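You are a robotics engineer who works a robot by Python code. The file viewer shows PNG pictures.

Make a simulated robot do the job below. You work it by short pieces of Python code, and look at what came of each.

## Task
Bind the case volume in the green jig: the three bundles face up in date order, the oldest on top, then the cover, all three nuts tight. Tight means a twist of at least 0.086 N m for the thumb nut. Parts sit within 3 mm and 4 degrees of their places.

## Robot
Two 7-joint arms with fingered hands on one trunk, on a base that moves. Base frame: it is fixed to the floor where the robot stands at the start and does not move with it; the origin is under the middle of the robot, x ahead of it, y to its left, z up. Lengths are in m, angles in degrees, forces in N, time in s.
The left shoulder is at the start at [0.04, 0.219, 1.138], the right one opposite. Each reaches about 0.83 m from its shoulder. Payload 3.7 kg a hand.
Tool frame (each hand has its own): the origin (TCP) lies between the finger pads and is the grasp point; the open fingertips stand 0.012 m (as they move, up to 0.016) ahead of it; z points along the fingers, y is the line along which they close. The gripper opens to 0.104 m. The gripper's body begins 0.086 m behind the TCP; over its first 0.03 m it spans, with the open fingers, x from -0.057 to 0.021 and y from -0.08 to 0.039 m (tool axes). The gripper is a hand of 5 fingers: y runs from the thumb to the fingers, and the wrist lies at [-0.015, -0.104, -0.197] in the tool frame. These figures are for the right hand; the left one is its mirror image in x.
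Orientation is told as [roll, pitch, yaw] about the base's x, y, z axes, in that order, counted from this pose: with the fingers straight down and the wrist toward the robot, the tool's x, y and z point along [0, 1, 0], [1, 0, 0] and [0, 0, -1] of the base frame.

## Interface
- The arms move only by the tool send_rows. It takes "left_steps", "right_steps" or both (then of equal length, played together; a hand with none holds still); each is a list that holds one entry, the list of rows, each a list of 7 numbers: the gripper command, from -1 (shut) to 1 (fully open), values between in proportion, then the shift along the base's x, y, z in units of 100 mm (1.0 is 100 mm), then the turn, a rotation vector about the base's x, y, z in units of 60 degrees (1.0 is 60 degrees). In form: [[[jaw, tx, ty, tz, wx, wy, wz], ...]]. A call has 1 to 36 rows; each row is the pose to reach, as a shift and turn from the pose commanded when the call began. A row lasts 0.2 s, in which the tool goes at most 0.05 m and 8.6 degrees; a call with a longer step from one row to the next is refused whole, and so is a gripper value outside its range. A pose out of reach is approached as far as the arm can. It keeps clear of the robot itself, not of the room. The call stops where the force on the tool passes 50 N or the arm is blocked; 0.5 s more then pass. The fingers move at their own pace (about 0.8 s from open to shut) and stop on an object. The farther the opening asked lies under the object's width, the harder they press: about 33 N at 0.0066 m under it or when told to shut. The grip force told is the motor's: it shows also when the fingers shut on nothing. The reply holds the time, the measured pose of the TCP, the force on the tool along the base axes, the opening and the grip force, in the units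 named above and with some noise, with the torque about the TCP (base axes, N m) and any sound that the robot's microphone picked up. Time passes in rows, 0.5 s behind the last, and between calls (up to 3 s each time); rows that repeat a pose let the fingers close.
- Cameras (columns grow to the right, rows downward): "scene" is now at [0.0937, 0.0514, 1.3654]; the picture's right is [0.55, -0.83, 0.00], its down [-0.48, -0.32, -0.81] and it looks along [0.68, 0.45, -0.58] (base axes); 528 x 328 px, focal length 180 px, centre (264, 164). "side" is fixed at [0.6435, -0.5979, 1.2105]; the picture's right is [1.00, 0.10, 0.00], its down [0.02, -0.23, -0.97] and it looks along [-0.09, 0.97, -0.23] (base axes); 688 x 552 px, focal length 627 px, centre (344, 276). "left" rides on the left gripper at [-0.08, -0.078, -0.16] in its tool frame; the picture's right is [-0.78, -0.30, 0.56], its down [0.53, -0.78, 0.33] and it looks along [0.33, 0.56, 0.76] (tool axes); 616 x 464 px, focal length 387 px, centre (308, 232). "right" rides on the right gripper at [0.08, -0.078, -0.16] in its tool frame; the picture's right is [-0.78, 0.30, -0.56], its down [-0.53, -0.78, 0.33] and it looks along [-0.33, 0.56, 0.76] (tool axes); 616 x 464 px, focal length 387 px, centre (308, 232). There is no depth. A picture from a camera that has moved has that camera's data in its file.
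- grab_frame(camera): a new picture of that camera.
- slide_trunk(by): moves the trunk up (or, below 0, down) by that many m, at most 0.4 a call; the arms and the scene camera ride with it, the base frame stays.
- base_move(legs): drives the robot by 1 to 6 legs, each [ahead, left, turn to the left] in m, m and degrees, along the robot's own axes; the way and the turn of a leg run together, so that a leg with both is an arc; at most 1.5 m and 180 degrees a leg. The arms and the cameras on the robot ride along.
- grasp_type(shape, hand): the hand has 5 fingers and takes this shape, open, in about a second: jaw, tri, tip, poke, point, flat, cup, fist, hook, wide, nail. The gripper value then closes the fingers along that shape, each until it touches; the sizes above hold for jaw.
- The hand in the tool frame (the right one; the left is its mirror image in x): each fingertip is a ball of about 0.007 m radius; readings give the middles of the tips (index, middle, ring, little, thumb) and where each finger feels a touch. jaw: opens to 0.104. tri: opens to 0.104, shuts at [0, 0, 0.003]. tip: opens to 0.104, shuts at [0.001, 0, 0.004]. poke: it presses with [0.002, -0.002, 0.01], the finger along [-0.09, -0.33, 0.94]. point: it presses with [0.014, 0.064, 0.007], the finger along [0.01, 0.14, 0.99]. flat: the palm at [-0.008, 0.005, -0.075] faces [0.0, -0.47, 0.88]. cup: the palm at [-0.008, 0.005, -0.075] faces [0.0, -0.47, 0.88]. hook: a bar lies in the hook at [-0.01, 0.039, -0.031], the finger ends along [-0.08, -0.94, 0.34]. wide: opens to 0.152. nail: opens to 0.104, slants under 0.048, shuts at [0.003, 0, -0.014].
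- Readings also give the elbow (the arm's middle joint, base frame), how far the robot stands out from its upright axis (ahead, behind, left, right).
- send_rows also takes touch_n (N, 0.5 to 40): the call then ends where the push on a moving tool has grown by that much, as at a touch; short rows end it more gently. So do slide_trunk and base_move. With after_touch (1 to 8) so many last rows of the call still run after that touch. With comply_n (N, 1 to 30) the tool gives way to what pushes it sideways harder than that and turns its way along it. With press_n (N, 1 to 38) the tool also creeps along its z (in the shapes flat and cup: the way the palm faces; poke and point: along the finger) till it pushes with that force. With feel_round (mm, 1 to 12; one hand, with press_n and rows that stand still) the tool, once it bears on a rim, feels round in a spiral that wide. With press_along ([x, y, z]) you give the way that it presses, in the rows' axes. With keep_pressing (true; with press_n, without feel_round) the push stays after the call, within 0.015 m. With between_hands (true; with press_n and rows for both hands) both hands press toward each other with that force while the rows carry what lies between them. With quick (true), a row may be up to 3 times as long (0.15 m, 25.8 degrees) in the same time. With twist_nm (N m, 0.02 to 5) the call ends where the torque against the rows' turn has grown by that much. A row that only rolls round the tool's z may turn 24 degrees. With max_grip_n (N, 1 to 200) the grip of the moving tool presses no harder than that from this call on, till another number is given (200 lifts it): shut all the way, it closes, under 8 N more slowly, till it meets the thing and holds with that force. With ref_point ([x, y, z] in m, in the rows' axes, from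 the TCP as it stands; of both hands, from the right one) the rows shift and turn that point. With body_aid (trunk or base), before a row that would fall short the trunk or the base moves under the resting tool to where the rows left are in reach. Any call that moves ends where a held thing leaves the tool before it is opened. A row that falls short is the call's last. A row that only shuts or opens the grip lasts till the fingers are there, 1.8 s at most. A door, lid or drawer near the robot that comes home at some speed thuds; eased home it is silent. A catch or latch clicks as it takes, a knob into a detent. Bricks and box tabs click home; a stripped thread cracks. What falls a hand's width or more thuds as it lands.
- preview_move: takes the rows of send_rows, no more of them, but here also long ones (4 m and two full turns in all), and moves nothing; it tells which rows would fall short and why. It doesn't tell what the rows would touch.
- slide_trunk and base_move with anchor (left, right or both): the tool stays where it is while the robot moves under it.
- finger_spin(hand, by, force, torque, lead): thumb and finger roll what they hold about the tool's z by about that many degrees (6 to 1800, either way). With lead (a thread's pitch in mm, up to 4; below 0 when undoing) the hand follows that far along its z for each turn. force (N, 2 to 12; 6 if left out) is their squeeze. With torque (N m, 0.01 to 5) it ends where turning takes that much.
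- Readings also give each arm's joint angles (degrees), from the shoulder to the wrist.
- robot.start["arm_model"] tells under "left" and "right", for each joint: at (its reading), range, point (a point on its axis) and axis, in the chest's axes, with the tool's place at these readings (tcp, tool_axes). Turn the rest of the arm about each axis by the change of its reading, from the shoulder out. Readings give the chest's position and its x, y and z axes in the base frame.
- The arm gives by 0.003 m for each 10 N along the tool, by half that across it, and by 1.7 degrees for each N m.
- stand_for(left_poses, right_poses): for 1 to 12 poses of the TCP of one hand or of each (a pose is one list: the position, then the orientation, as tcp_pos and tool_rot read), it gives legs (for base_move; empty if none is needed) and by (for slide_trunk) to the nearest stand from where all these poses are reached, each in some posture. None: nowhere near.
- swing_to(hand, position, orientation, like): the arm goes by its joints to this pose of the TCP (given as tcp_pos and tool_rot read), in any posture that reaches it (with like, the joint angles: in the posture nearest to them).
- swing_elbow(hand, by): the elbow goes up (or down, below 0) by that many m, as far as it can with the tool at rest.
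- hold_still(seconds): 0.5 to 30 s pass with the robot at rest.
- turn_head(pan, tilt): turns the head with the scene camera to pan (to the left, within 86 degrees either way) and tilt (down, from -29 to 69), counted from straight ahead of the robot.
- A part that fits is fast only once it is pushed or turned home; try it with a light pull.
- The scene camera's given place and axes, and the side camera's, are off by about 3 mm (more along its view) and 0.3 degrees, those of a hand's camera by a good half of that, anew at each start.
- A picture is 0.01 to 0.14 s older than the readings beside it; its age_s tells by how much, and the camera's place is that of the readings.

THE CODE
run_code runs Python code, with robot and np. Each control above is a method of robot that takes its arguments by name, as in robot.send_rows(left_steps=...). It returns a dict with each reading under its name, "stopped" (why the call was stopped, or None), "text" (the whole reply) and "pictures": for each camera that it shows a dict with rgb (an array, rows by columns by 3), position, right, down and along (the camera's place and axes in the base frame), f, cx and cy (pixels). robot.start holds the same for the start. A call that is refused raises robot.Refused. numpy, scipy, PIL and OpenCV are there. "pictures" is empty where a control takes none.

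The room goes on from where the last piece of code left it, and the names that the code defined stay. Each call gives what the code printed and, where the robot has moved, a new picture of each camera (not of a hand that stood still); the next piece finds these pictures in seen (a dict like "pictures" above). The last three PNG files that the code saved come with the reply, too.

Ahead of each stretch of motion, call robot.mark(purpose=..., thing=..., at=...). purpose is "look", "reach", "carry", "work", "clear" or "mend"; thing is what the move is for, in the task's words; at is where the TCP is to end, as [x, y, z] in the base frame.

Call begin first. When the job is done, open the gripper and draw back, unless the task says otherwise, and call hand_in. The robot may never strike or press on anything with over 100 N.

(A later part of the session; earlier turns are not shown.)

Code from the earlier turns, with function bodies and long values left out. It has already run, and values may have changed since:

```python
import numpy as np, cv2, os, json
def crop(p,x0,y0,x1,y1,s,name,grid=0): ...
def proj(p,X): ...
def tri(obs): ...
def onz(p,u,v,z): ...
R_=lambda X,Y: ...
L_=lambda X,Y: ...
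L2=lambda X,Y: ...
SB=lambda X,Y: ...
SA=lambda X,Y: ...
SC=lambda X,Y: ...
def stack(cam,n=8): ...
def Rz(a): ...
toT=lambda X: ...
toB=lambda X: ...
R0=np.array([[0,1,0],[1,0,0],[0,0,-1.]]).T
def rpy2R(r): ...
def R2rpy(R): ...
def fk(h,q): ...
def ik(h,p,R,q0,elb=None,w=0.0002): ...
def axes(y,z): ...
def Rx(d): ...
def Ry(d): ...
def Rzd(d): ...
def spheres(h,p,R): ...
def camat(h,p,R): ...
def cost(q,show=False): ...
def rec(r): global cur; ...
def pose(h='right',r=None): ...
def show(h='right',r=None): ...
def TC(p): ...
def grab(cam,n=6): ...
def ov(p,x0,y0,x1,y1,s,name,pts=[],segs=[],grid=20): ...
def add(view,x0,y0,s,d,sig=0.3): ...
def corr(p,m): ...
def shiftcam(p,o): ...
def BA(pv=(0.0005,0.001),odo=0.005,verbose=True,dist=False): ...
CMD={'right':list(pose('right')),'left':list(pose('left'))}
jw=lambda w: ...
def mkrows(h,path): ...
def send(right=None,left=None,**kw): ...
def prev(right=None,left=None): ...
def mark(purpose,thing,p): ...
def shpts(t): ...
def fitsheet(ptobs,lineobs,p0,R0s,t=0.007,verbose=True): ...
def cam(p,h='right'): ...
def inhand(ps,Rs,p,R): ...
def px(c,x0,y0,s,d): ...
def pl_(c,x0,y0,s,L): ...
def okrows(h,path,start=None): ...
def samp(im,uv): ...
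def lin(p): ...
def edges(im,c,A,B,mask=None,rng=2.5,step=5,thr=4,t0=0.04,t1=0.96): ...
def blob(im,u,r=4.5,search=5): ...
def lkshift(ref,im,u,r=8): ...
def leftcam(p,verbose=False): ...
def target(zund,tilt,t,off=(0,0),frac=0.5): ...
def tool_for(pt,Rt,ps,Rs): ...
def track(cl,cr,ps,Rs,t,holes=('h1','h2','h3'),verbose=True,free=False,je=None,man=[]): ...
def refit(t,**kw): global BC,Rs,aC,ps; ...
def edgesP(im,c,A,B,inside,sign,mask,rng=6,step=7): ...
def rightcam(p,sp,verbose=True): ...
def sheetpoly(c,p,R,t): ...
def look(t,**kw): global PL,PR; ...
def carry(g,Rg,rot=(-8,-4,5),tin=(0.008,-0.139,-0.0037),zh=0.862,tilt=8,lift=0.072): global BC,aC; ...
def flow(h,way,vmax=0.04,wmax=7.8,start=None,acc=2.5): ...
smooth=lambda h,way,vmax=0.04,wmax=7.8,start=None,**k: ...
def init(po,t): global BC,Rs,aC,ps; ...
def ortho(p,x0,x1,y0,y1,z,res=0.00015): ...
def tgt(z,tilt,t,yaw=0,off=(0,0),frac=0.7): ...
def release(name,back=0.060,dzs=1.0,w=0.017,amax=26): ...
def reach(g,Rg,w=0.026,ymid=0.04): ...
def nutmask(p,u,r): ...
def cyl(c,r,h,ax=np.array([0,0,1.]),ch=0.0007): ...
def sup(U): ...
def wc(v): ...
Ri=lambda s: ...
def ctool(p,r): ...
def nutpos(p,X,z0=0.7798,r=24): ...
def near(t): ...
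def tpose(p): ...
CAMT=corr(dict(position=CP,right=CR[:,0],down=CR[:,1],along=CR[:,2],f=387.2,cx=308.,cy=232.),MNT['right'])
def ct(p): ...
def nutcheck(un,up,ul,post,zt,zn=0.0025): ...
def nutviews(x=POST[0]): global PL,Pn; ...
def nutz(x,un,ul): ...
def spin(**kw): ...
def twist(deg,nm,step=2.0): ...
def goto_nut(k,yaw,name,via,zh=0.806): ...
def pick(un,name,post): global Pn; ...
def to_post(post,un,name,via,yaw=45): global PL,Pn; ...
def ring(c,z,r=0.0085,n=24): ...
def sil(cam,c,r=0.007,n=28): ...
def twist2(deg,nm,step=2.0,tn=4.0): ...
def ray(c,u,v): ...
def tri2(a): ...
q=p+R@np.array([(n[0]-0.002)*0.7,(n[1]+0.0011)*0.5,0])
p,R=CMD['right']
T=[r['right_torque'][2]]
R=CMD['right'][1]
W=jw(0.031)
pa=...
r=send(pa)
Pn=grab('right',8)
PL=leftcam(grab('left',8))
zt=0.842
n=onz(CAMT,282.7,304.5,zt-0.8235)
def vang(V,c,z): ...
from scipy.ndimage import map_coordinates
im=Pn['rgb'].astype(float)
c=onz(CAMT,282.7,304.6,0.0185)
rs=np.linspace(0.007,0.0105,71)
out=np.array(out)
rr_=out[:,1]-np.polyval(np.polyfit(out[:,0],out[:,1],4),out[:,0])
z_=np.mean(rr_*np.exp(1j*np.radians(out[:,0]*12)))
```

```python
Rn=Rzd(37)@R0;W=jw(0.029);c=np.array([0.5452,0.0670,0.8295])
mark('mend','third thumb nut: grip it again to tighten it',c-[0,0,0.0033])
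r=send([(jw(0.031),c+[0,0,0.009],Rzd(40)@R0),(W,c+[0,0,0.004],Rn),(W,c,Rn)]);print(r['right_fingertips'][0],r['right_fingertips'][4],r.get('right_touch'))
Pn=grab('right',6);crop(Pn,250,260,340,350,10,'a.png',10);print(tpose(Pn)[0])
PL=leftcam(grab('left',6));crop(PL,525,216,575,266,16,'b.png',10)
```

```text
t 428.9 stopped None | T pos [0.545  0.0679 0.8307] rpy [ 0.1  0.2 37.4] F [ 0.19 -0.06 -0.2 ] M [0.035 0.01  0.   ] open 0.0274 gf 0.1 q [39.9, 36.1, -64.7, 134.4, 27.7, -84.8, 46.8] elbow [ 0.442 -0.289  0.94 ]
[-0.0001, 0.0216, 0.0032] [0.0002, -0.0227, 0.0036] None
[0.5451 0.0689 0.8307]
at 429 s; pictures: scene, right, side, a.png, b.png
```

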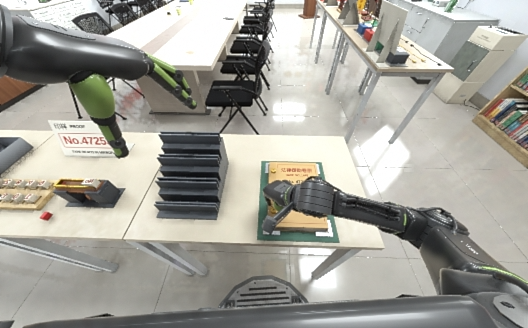

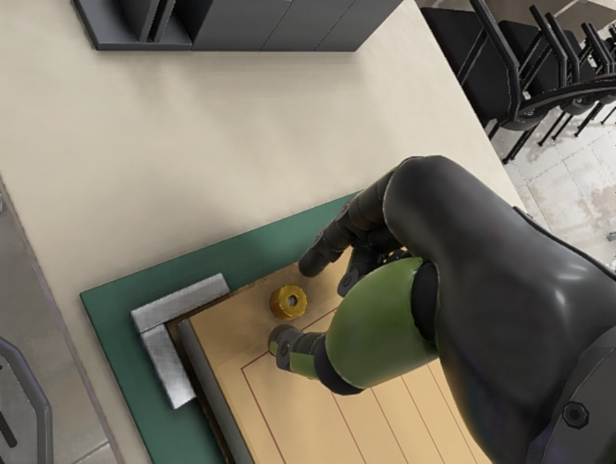

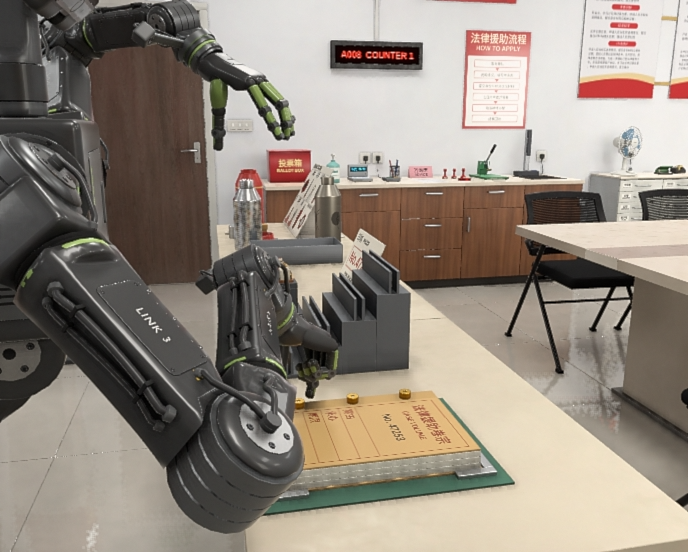

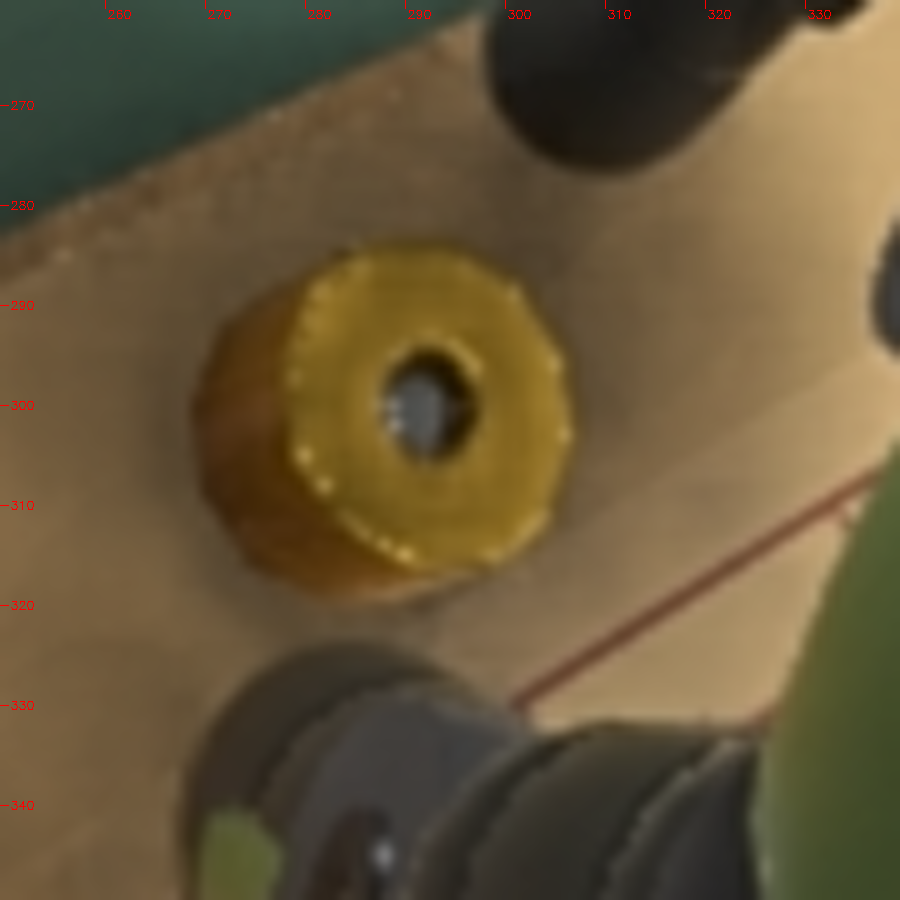

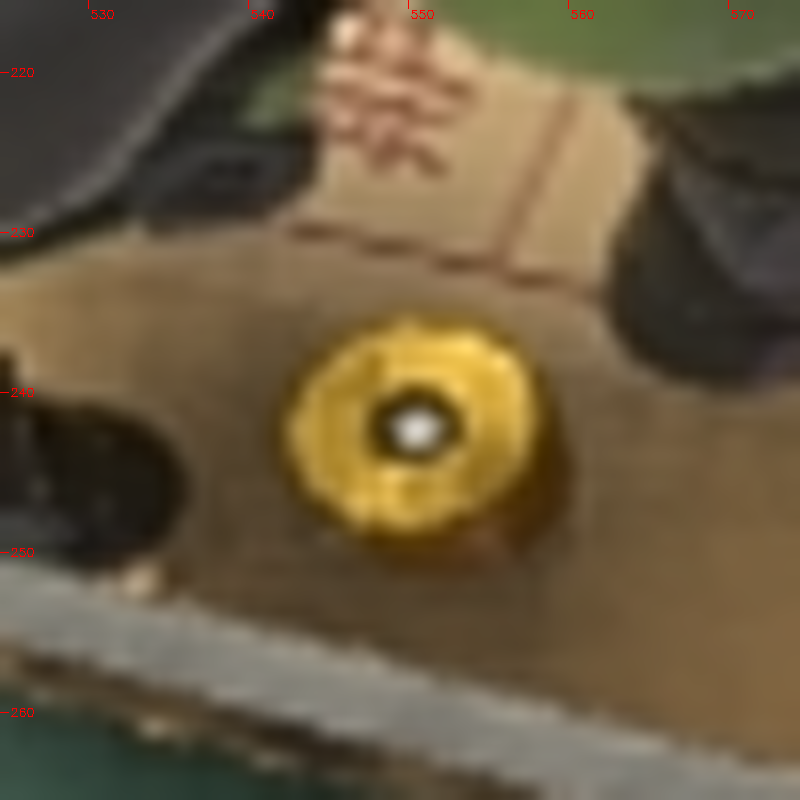

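```python
n=onz(CAMT,292.3,300.1,0.0072);print(n)
p,R=CMD['right'];q=p+R@np.array([(n[0]-0.002)*0.8,(n[1]+0.0008)*0.7,0]);q[2]=0.8258;print(q)
r=send([(jw(0.025),q+[0,0,0.0015],R),(jw(0.021),q,R),(-1,q,R),(-1,q,R),(-1,q,R)],max_grip_n=7)
print(r['right_fingertips'][0],r['right_fingertips'][4],r.get('right_touch'))
Pn=grab('right',4);crop(Pn,250,260,340,350,10,'a.png',10);print(tpose(Pn)[0])
PL=leftcam(grab('left',6));crop(PL,525,216,575,266,16,'b.png',10)
```

```text
[ 0.0025 -0.0007  0.0072]
[0.545  0.0674 0.8258]
t 430.9 stopped None | T pos [0.5457 0.0682 0.8264] rpy [ 0.1  0.2 37.5] F [ 0.64 -0.3   0.5 ] M [-0.015 -0.016 -0.01 ] open 0.0121 gf 6.9 q [39.4, 36.0, -65.1, 133.9, 26.9, -84.1, 46.7] elbow [ 0.443 -0.286  0.94 ]
[0.0011, 0.0098, 0.0027] [0.0014, -0.0132, 0.0024] [[0.002, 0.007, 0.0028], None, None, None, [0.0007, -0.0092, 0.0021]]
[0.5456 0.0675 0.8254]
at 431 s; pictures: scene, right, side, a.png, b.png
```

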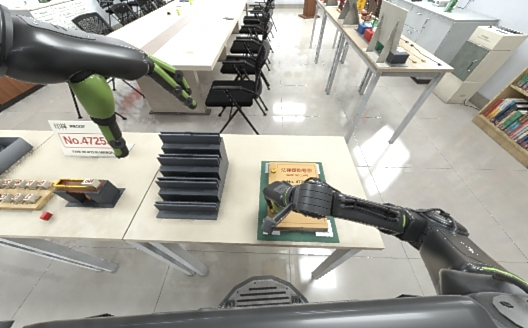

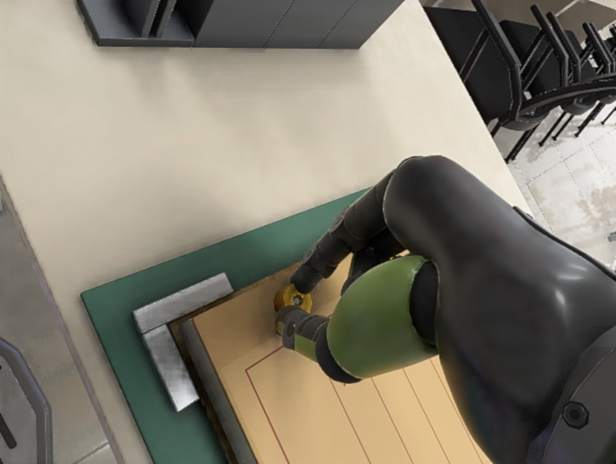

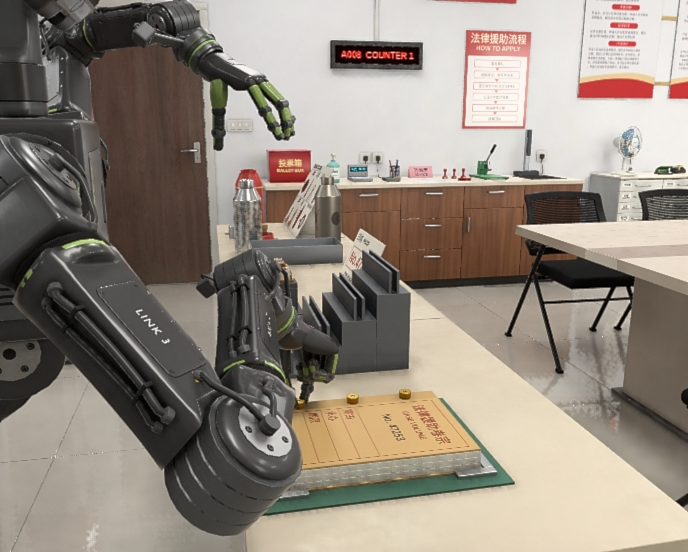

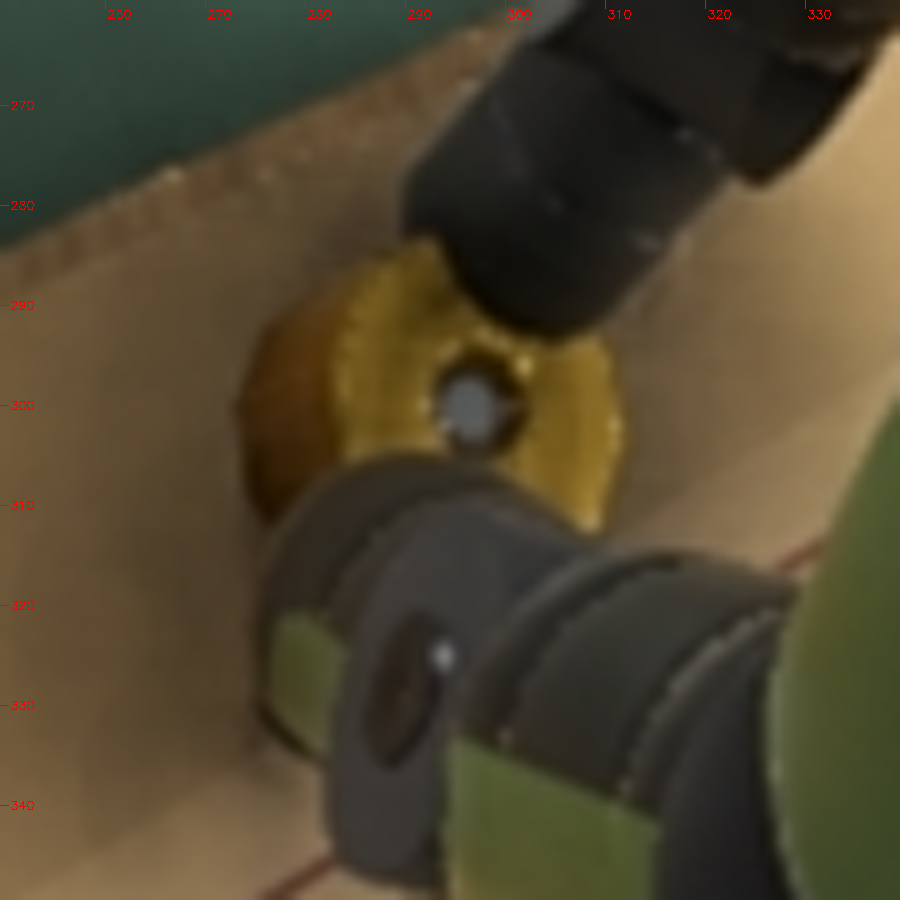

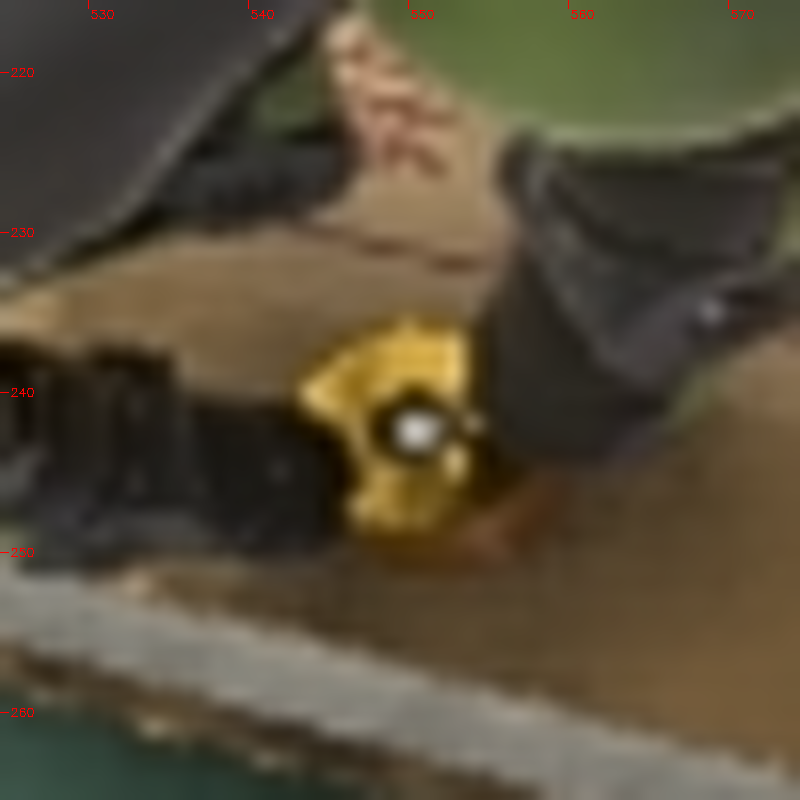

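```python
t=cur['text'];print(t[t.find('right joints allow'):t.find('trunk travel')])
mark('work','third thumb nut: tighten it',CMD['right'][0])
r=twist2(34,0.12,tn=3.0)
T=[r['right_torque'][2]]
for i in range(2):
    r=rec(robot.hold_still(seconds=0.5));print(toT(r['right_force']).round(2),r['right_torque'],r['right_gripper_force'],r['right_fingertips'][0],r['right_fingertips'][4],r['text'][r['text'].find('head pan'):][28:]);T.append(r['right_torque'][2])
print(np.mean(T))
Pn=grab('right',4);crop(Pn,250,260,340,350,10,'a.png',10);print(tpose(Pn)[0])
PL=leftcam(grab('left',6));crop(PL,525,216,575,266,16,'b.png',10)
```

```text
right joints allow a turn about the tool's z of: [40.0, -240.0]

t 435.8 stopped None | T pos [0.5434 0.0685 0.8269] rpy [-0.1  0.6  3.8] F [2.37 1.88 1.3 ] M [-0.041  0.002  0.08 ] open 0.0094 gf 7.4 q [35.3, 22.5, -66.5, 132.5, 8.0, -111.7, 72.0] elbow [ 0.441 -0.219  0.899]
[0.0006, 0.0084, 0.0039] [-0.0005, -0.0123, 0.0019] [[0.0019, 0.0077, 0.0049], None, None, None, [-0.0006, -0.009, 0.0028]] 
[2.25 1.18 1.8 ] [0.01, 0.02, 0.09] 7.1 [0.0006, 0.0084, 0.0039] [-0.0005, -0.0123, 0.0019] 
[1.16 0.37 2.1 ] [0.0, -0.01, 0.11] 7.3 [0.0006, 0.0084, 0.0039] [-0.0005, -0.0123, 0.0019] 
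0.09333333333333332
[0.5445 0.0679 0.8261]
at 437 s; pictures: scene, right, side, a.png, b.png
```

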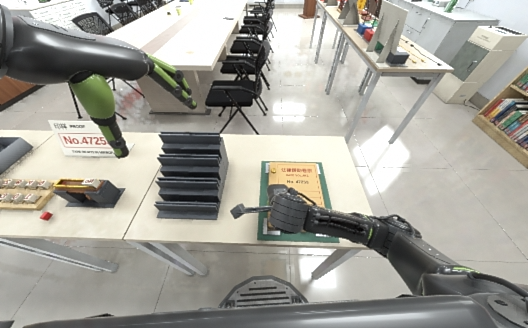

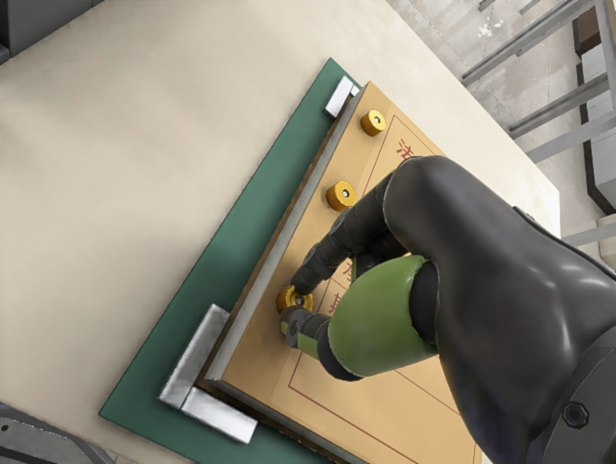

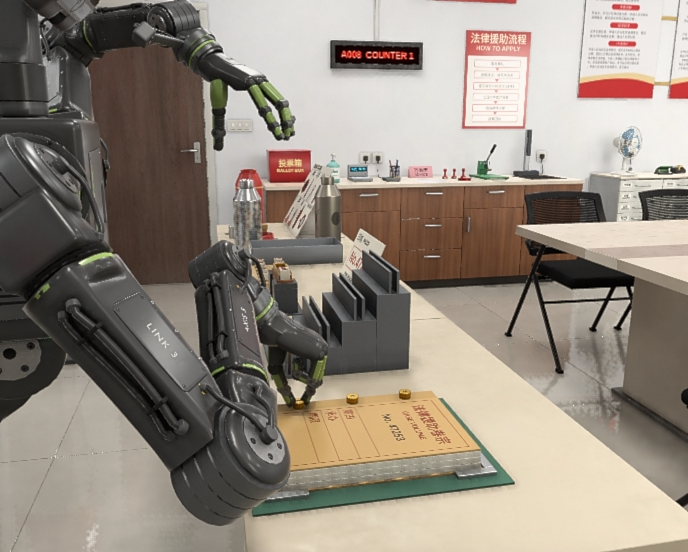

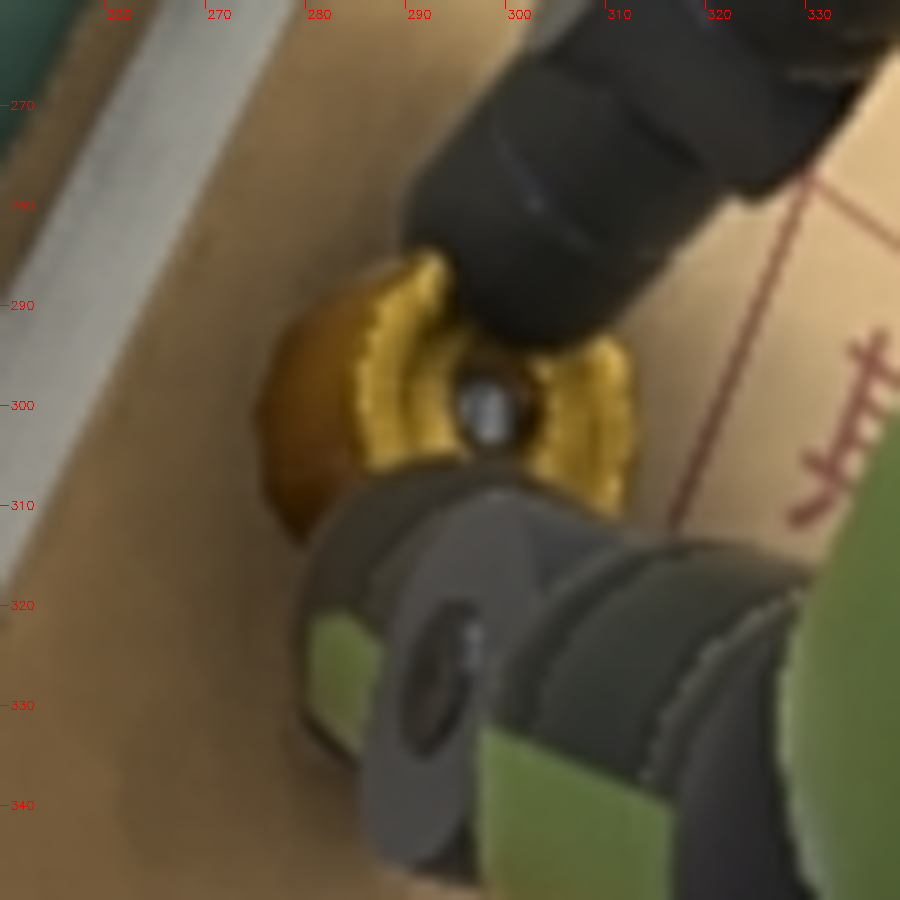

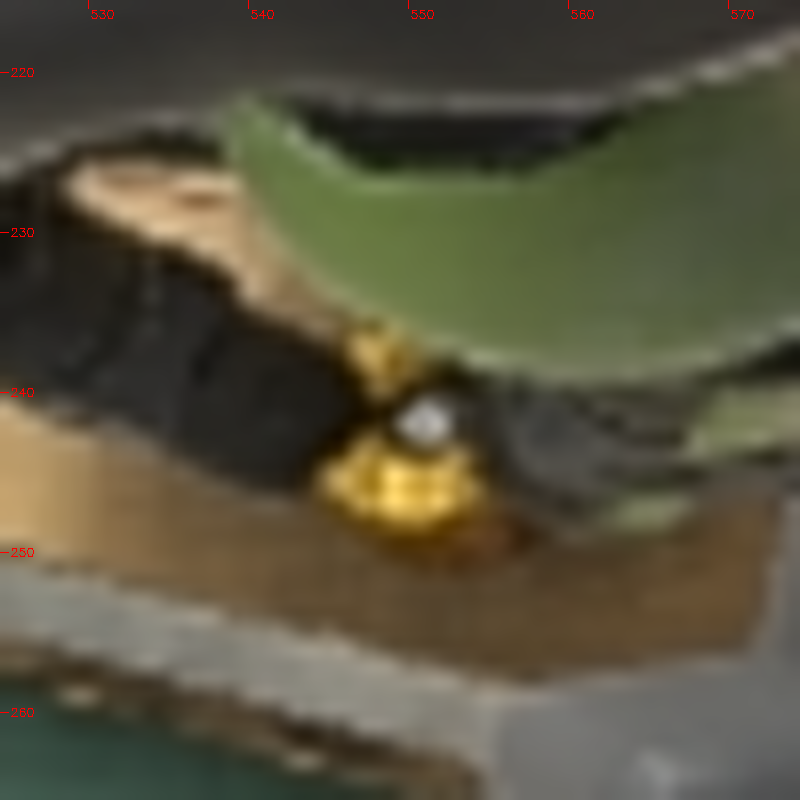

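```python
p,R=CMD['right'];print(p);W=jw(0.029)
mark('work','third thumb nut: turn the wrist back for one more twist',p+[0,0,0.003])
y0=3.0
pa=[(W,p,R)]+[(W,p+[0,0,dz_],Rzd(y)@R0) for y,dz_ in((6,0.003),(13,0.004),(21,0.004),(29,0.004),(37,0.004),(43,0.004),(46,0.0035))]
r=send(pa);print(r['right_fingertips'][0],r['right_fingertips'][4],r.get('right_touch'))
Pn=grab('right',8);crop(Pn,265,270,325,330,15,'a.png',10);print(tpose(Pn)[0])
PL=leftcam(grab('left',8));crop(PL,535,228,567,260,25,'b.png',10)
```

```text
[0.545  0.0674 0.8258]
t 439.7 stopped None | T pos [0.5443 0.0664 0.8315] rpy [ 0.2  0.2 46.5] F [-0.67  0.21 -0.3 ] M [ 0.038 -0.012  0.   ] open 0.028 gf 0.1 q [41.1, 38.8, -64.5, 133.2, 34.0, -78.0, 37.9] elbow [ 0.444 -0.301  0.953]
[-0.0004, 0.0214, 0.0042] [-0.0005, -0.023, 0.0036] None
[0.5444 0.0661 0.8303]
at 440 s; pictures: scene, right, side, a.png, b.png
```

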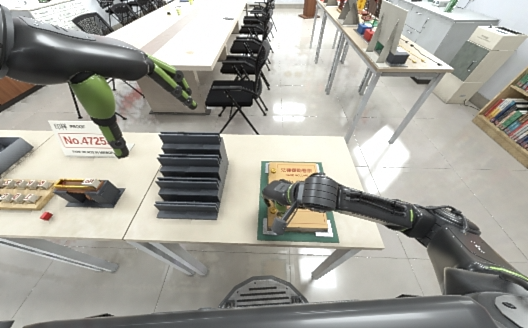

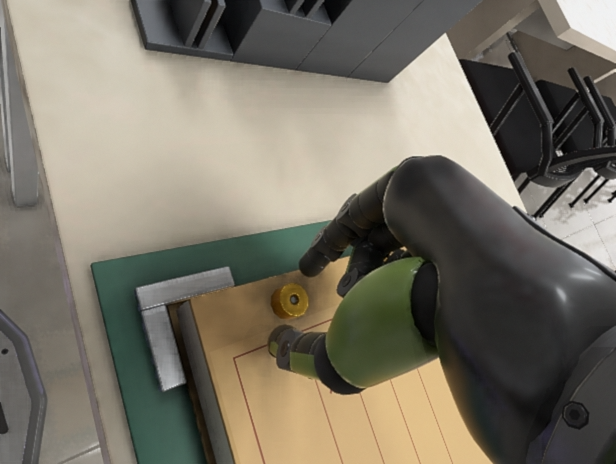

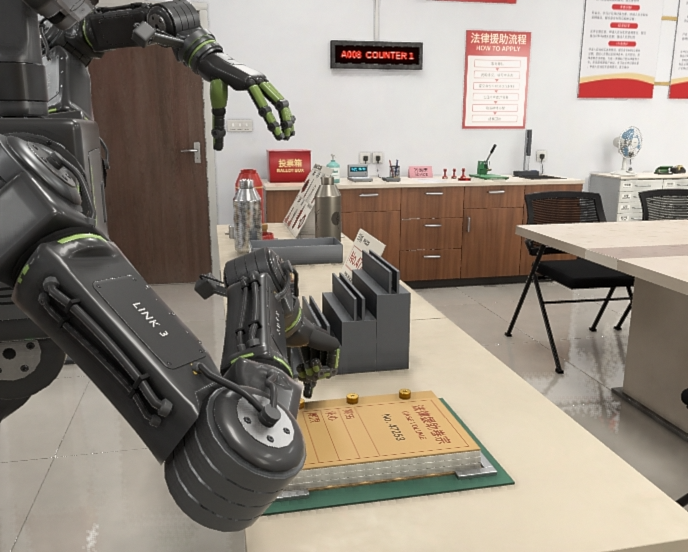

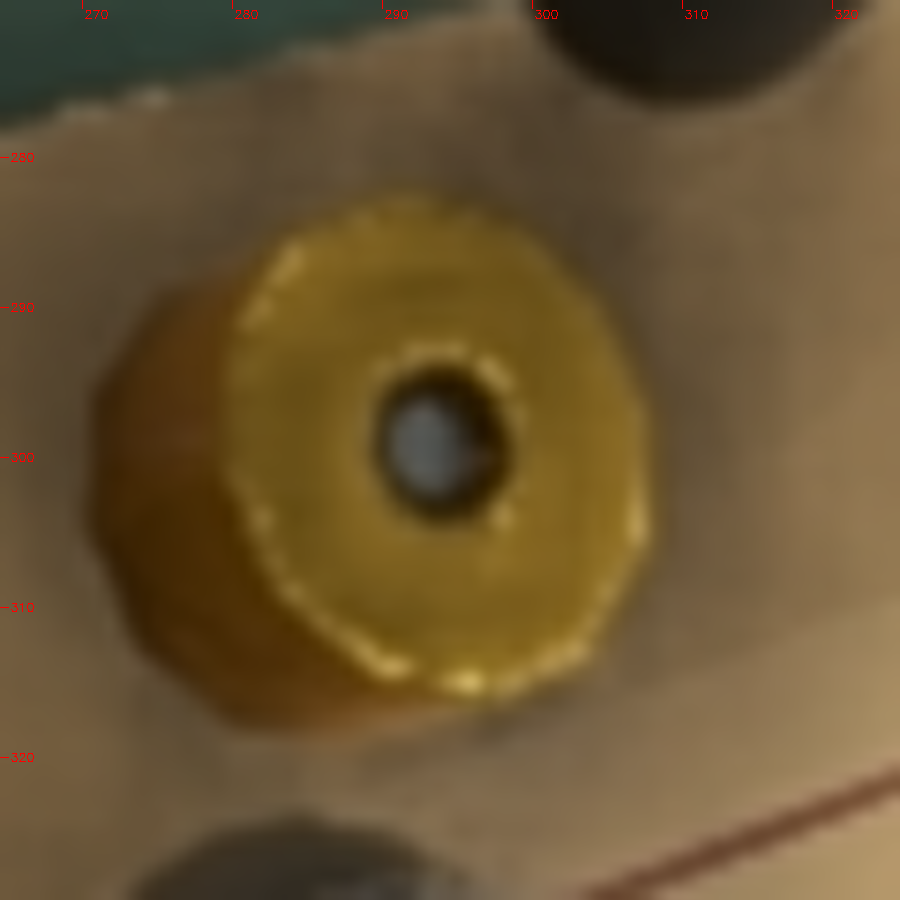

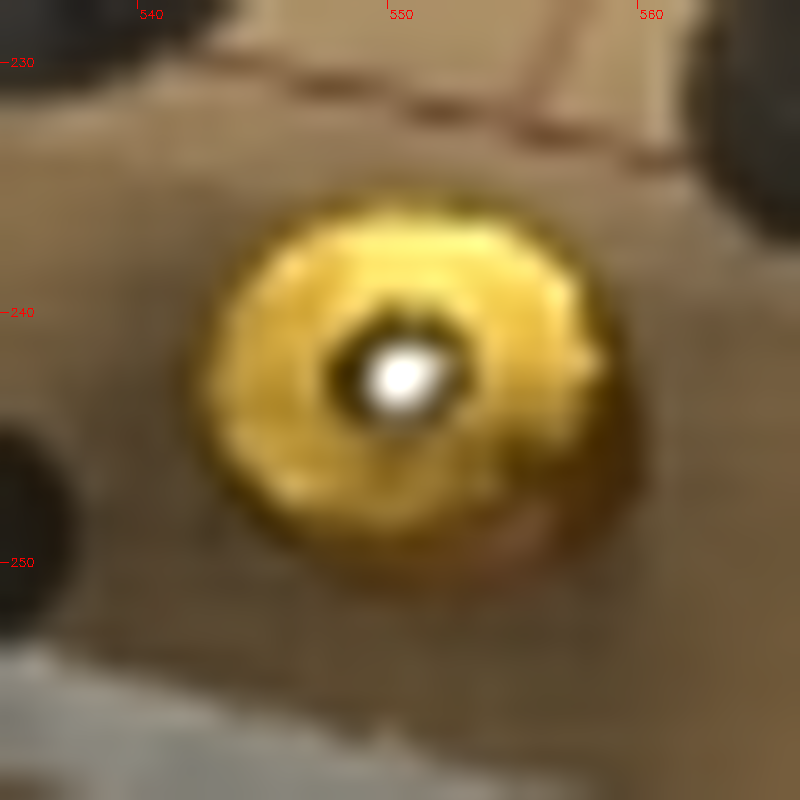

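```python
print(vang([(291,282.5),(298,284.5),(304,289.5),(308,297.5),(307.7,305.5),(304,313),(298,316.3),(290.5,314.7),(284,309.5),(280,302),(279.5,293),(284,285.8)],(294.0,299.0),0.007))
n=onz(CAMT,294.0,299.0,0.0072);print(n)
p,R=CMD['right'];q=p+R@np.array([(n[0]-0.002)*0.8,(n[1]+0.0008)*0.5,0]);q[2]=0.8256;print(q)
mark('work','third thumb nut: tighten it',q)
r=send([(jw(0.025),q+[0,0,0.0015],R),(jw(0.021),q,R),(-1,q,R),(-1,q,R),(-1,q,R)],max_grip_n=7)
print(r['right_fingertips'][0],r['right_fingertips'][4],r.get('right_touch'))
Pn=grab('right',4);crop(Pn,250,260,340,350,10,'a.png',10);print(tpose(Pn)[0])
PL=leftcam(grab('left',6));crop(PL,525,216,575,266,16,'b.png',10)
```

```text
(array([4., 5., 5., 4., 6., 4., 7., 8., 7., 9., 8., 6.]), np.float64(6.064793930311456))
[0.0018 0.0003 0.0072]
[0.5455 0.0677 0.8256]
t 441.8 stopped None | T pos [0.5437 0.0668 0.826 ] rpy [ 0.1  0.2 46.4] F [-0.68 -0.84 -0.3 ] M [0.003 0.01  0.   ] open 0.0137 gf 3.6 q [40.6, 38.7, -64.8, 132.8, 33.3, -77.6, 37.9] elbow [ 0.445 -0.3    0.948]
[0.0012, 0.0122, 0.0025] [0.0, -0.0118, 0.0019] [[0.0017, 0.0093, 0.0032], None, None, None, [0.0013, -0.0092, 0.002]]
[0.5446 0.0681 0.8262]
at 442 s; pictures: scene, right, side, a.png, b.png
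```

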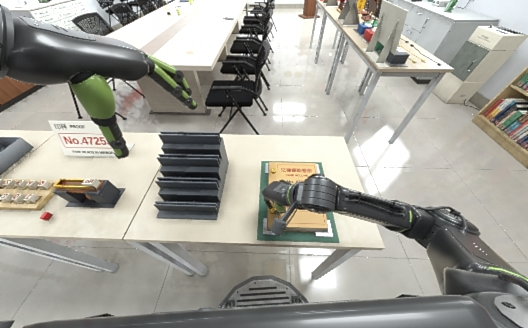

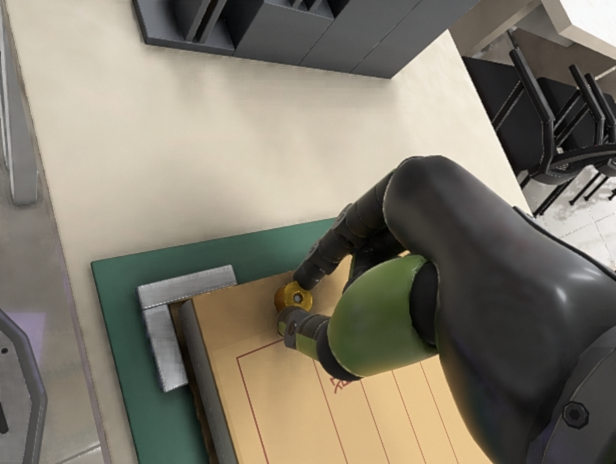

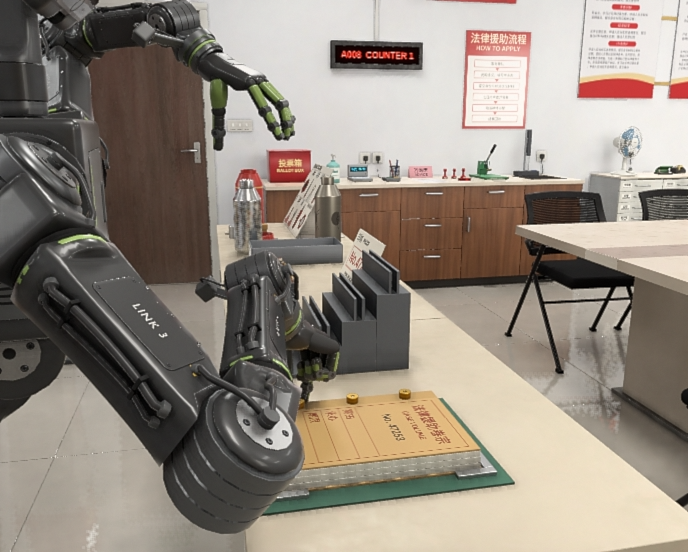

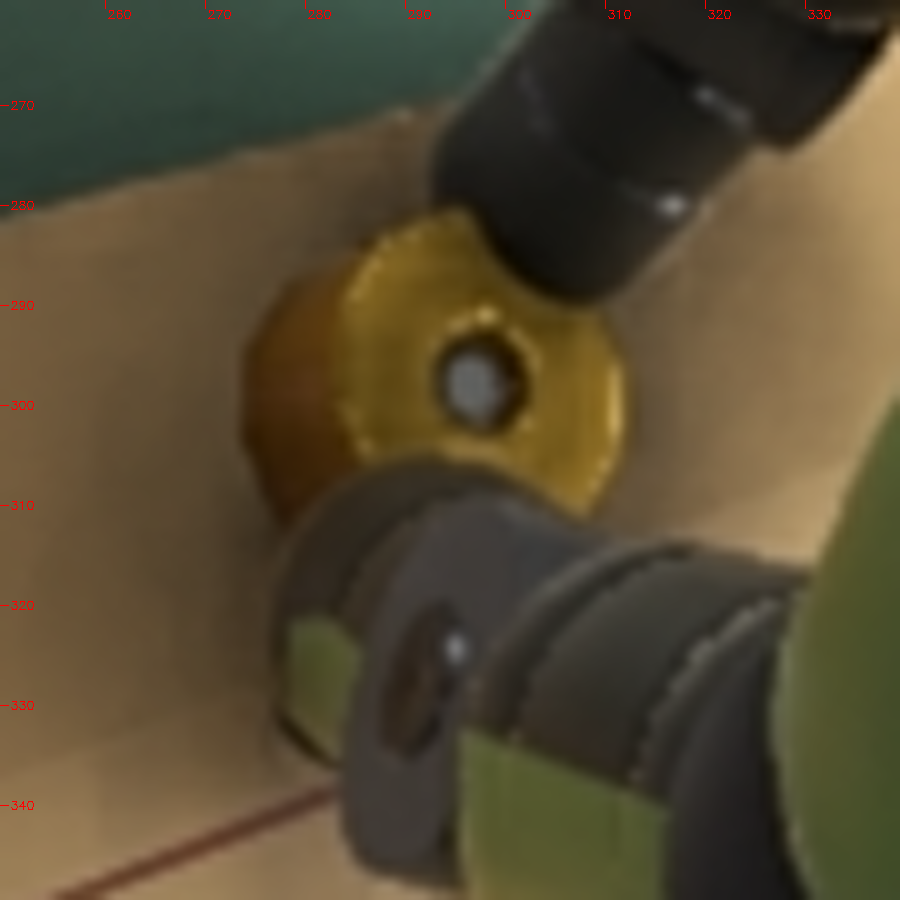

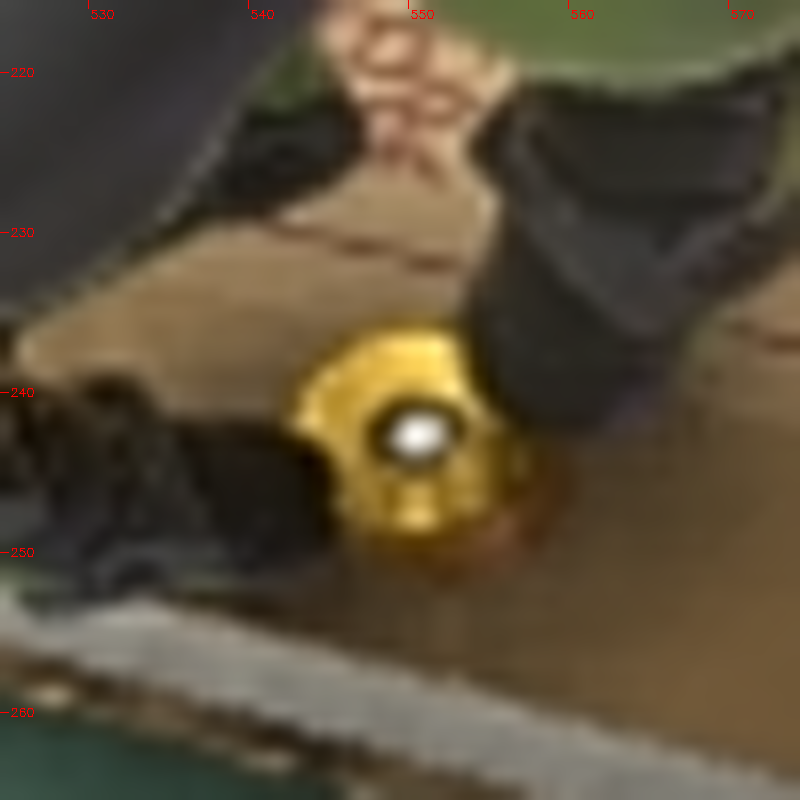

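```python
p,R=CMD['right']
r=send([(-1,p-[0,0,0.0004],R)],max_grip_n=10);print(r['right_fingertips'][0],r['right_fingertips'][4],r.get('right_touch'))
r=twist2(30,0.13,tn=3.5)
T=[r['right_torque'][2]]
for i in range(3):
    r=rec(robot.hold_still(seconds=0.5));print(toT(r['right_force']).round(2),r['right_torque'],r['right_gripper_force'],r['right_fingertips'][0],r['right_fingertips'][4],r['text'][r['text'].find('head pan'):][28:]);T.append(r['right_torque'][2])
print(np.mean(T))
Pn=grab('right',4);crop(Pn,250,260,340,350,10,'a.png',10);print(tpose(Pn)[0])
PL=leftcam(grab('left',6));crop(PL,525,216,575,266,16,'b.png',10)
```

```text
t 442.5 stopped None | T pos [0.5437 0.0666 0.826 ] rpy [ 0.1  0.2 46.4] F [ 0.81 -2.77 -0.5 ] M [ 0.004 -0.022  0.   ] open 0.0123 gf 6.3 q [40.6, 38.7, -64.8, 132.8, 33.3, -77.6, 37.9] elbow [ 0.445 -0.3    0.948]
[0.0012, 0.0122, 0.0025] [0.0005, -0.011, 0.0031] [[0.0018, 0.0094, 0.0028], None, None, None, [0.0003, -0.0092, 0.0025]]
t 446.0 stopped stopped in row 15 (right hand): the force on the tool changed by as much as was asked; the commanded pose now lies on the row's line, as far along as the tool got | T pos [0.5462 0.0668 0.8316] rpy [-0.2 -0.3 20.8] F [-0.82 -4.67 10.5 ] M [-0.042  0.034 -0.01 ] open 0.0105 gf 10.5 q [37.5, 29.7, -65.5, 134.8, 16.6, -98.4, 60.2] elbow [ 0.443 -0.254  0.922]
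[0.0014, 0.0073, 0.0021] [-0.0027, -0.0077, 0.0013] [[0.0006, 0.0069, 0.0093], None, None, None, [-0.0015, -0.0089, 0.0097]] 
stopped in row 15 (right hand): the force on the tool changed by as much as was asked; the commanded pose now lies on the row's line, as far along as the tool got
[-1.77 -4.68 10.9 ] [-0.04, 0.01, -0.01] 9.6 [0.0014, 0.0073, 0.0021] [-0.0027, -0.0077, 0.0013] 
[-1.08 -4.8  10.4 ] [-0.08, 0.03, 0.02] 9.9 [0.0014, 0.0073, 0.0021] [-0.0027, -0.0077, 0.0013] 
[-0.52 -4.03  9.9 ] [-0.06, 0.04, 0.02] 9.8 [0.0014, 0.0073, 0.0021] [-0.0027, -0.0077, 0.0013] 
0.005
[0.5459 0.0672 0.8314]
at 447 s; pictures: scene, right, side, a.png, b.png
```

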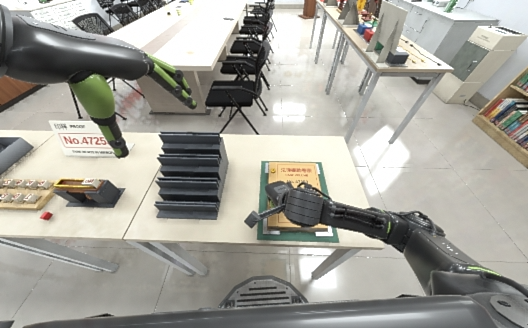

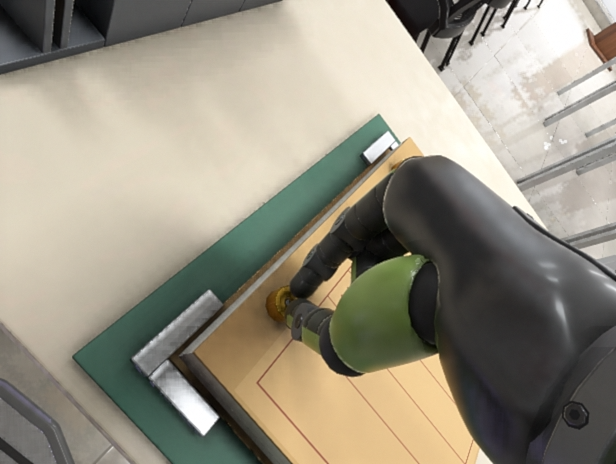

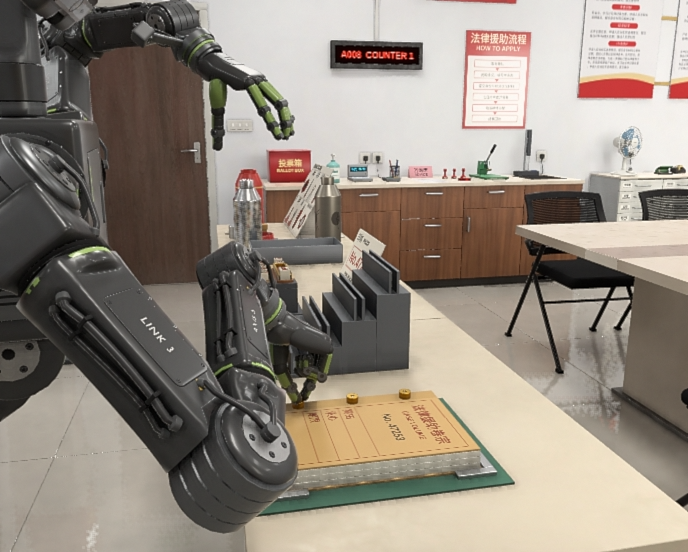

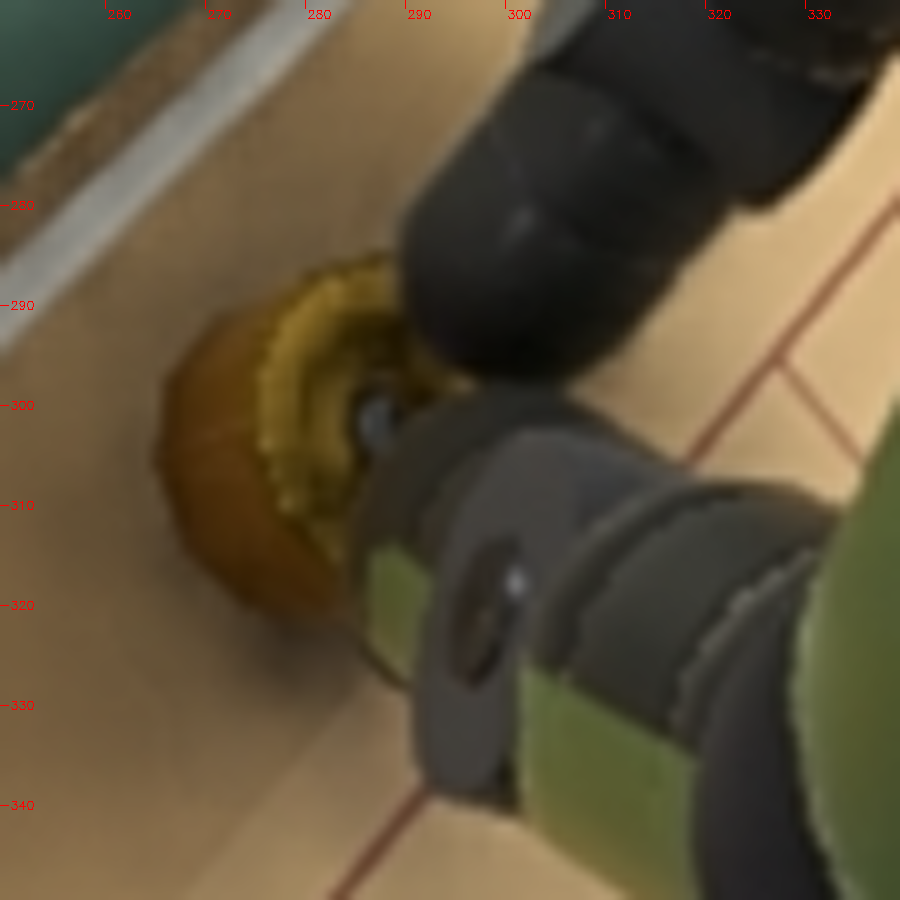

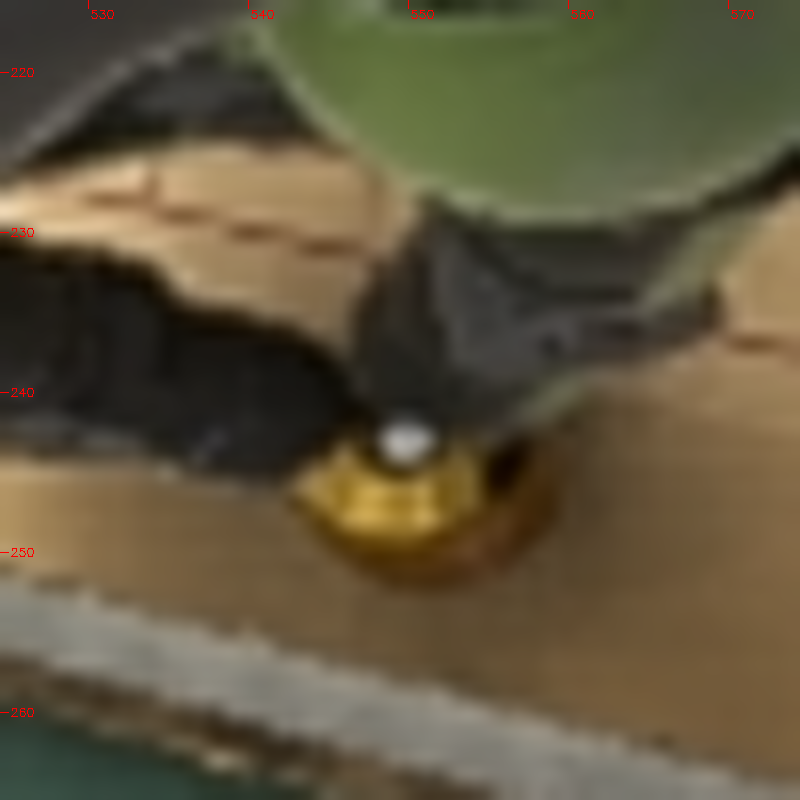

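```python
R=CMD['right'][1];p=q-[0,0,0.0004];CMD['right'][0]=p.copy();W=jw(0.030)
mark('mend','third thumb nut: let go after the tips slipped',p+[0,0,0.005])
c=np.array([0.5450,0.0678,0.8295])
pa=[(jw(0.02),p+[0,0,0.0065],R),(W,p+[0,0,0.011],R),(W,c+[0,0,0.007],Rzd(28)@R0),(W,c+[0,0,0.006],Rzd(36)@R0),(W,c+[0,0,0.003],Rzd(43)@R0),(jw(0.029),c,Rzd(46)@R0)]
r=send(pa);print(r['right_fingertips'][0],r['right_fingertips'][4],r.get('right_touch'))
Pn=grab('right',8);crop(Pn,265,270,325,330,15,'a.png',10);print(tpose(Pn)[0])
PL=leftcam(grab('left',8));crop(PL,535,228,567,260,25,'b.png',10)
```

```text
t 449.2 stopped None | T pos [0.5442 0.0656 0.8312] rpy [-0.2  0.4 45.7] F [ 0.35 -0.21  0.6 ] M [ 0.001 -0.032  0.01 ] open 0.0265 gf 0.1 q [40.6, 38.0, -63.6, 133.4, 33.4, -79.8, 38.1] elbow [ 0.446 -0.295  0.949]
[0.0002, 0.0208, 0.0039] [0.0002, -0.0213, 0.0032] None
[0.5455 0.0671 0.8304]
at 449 s; pictures: scene, right, side, a.png, b.png
```

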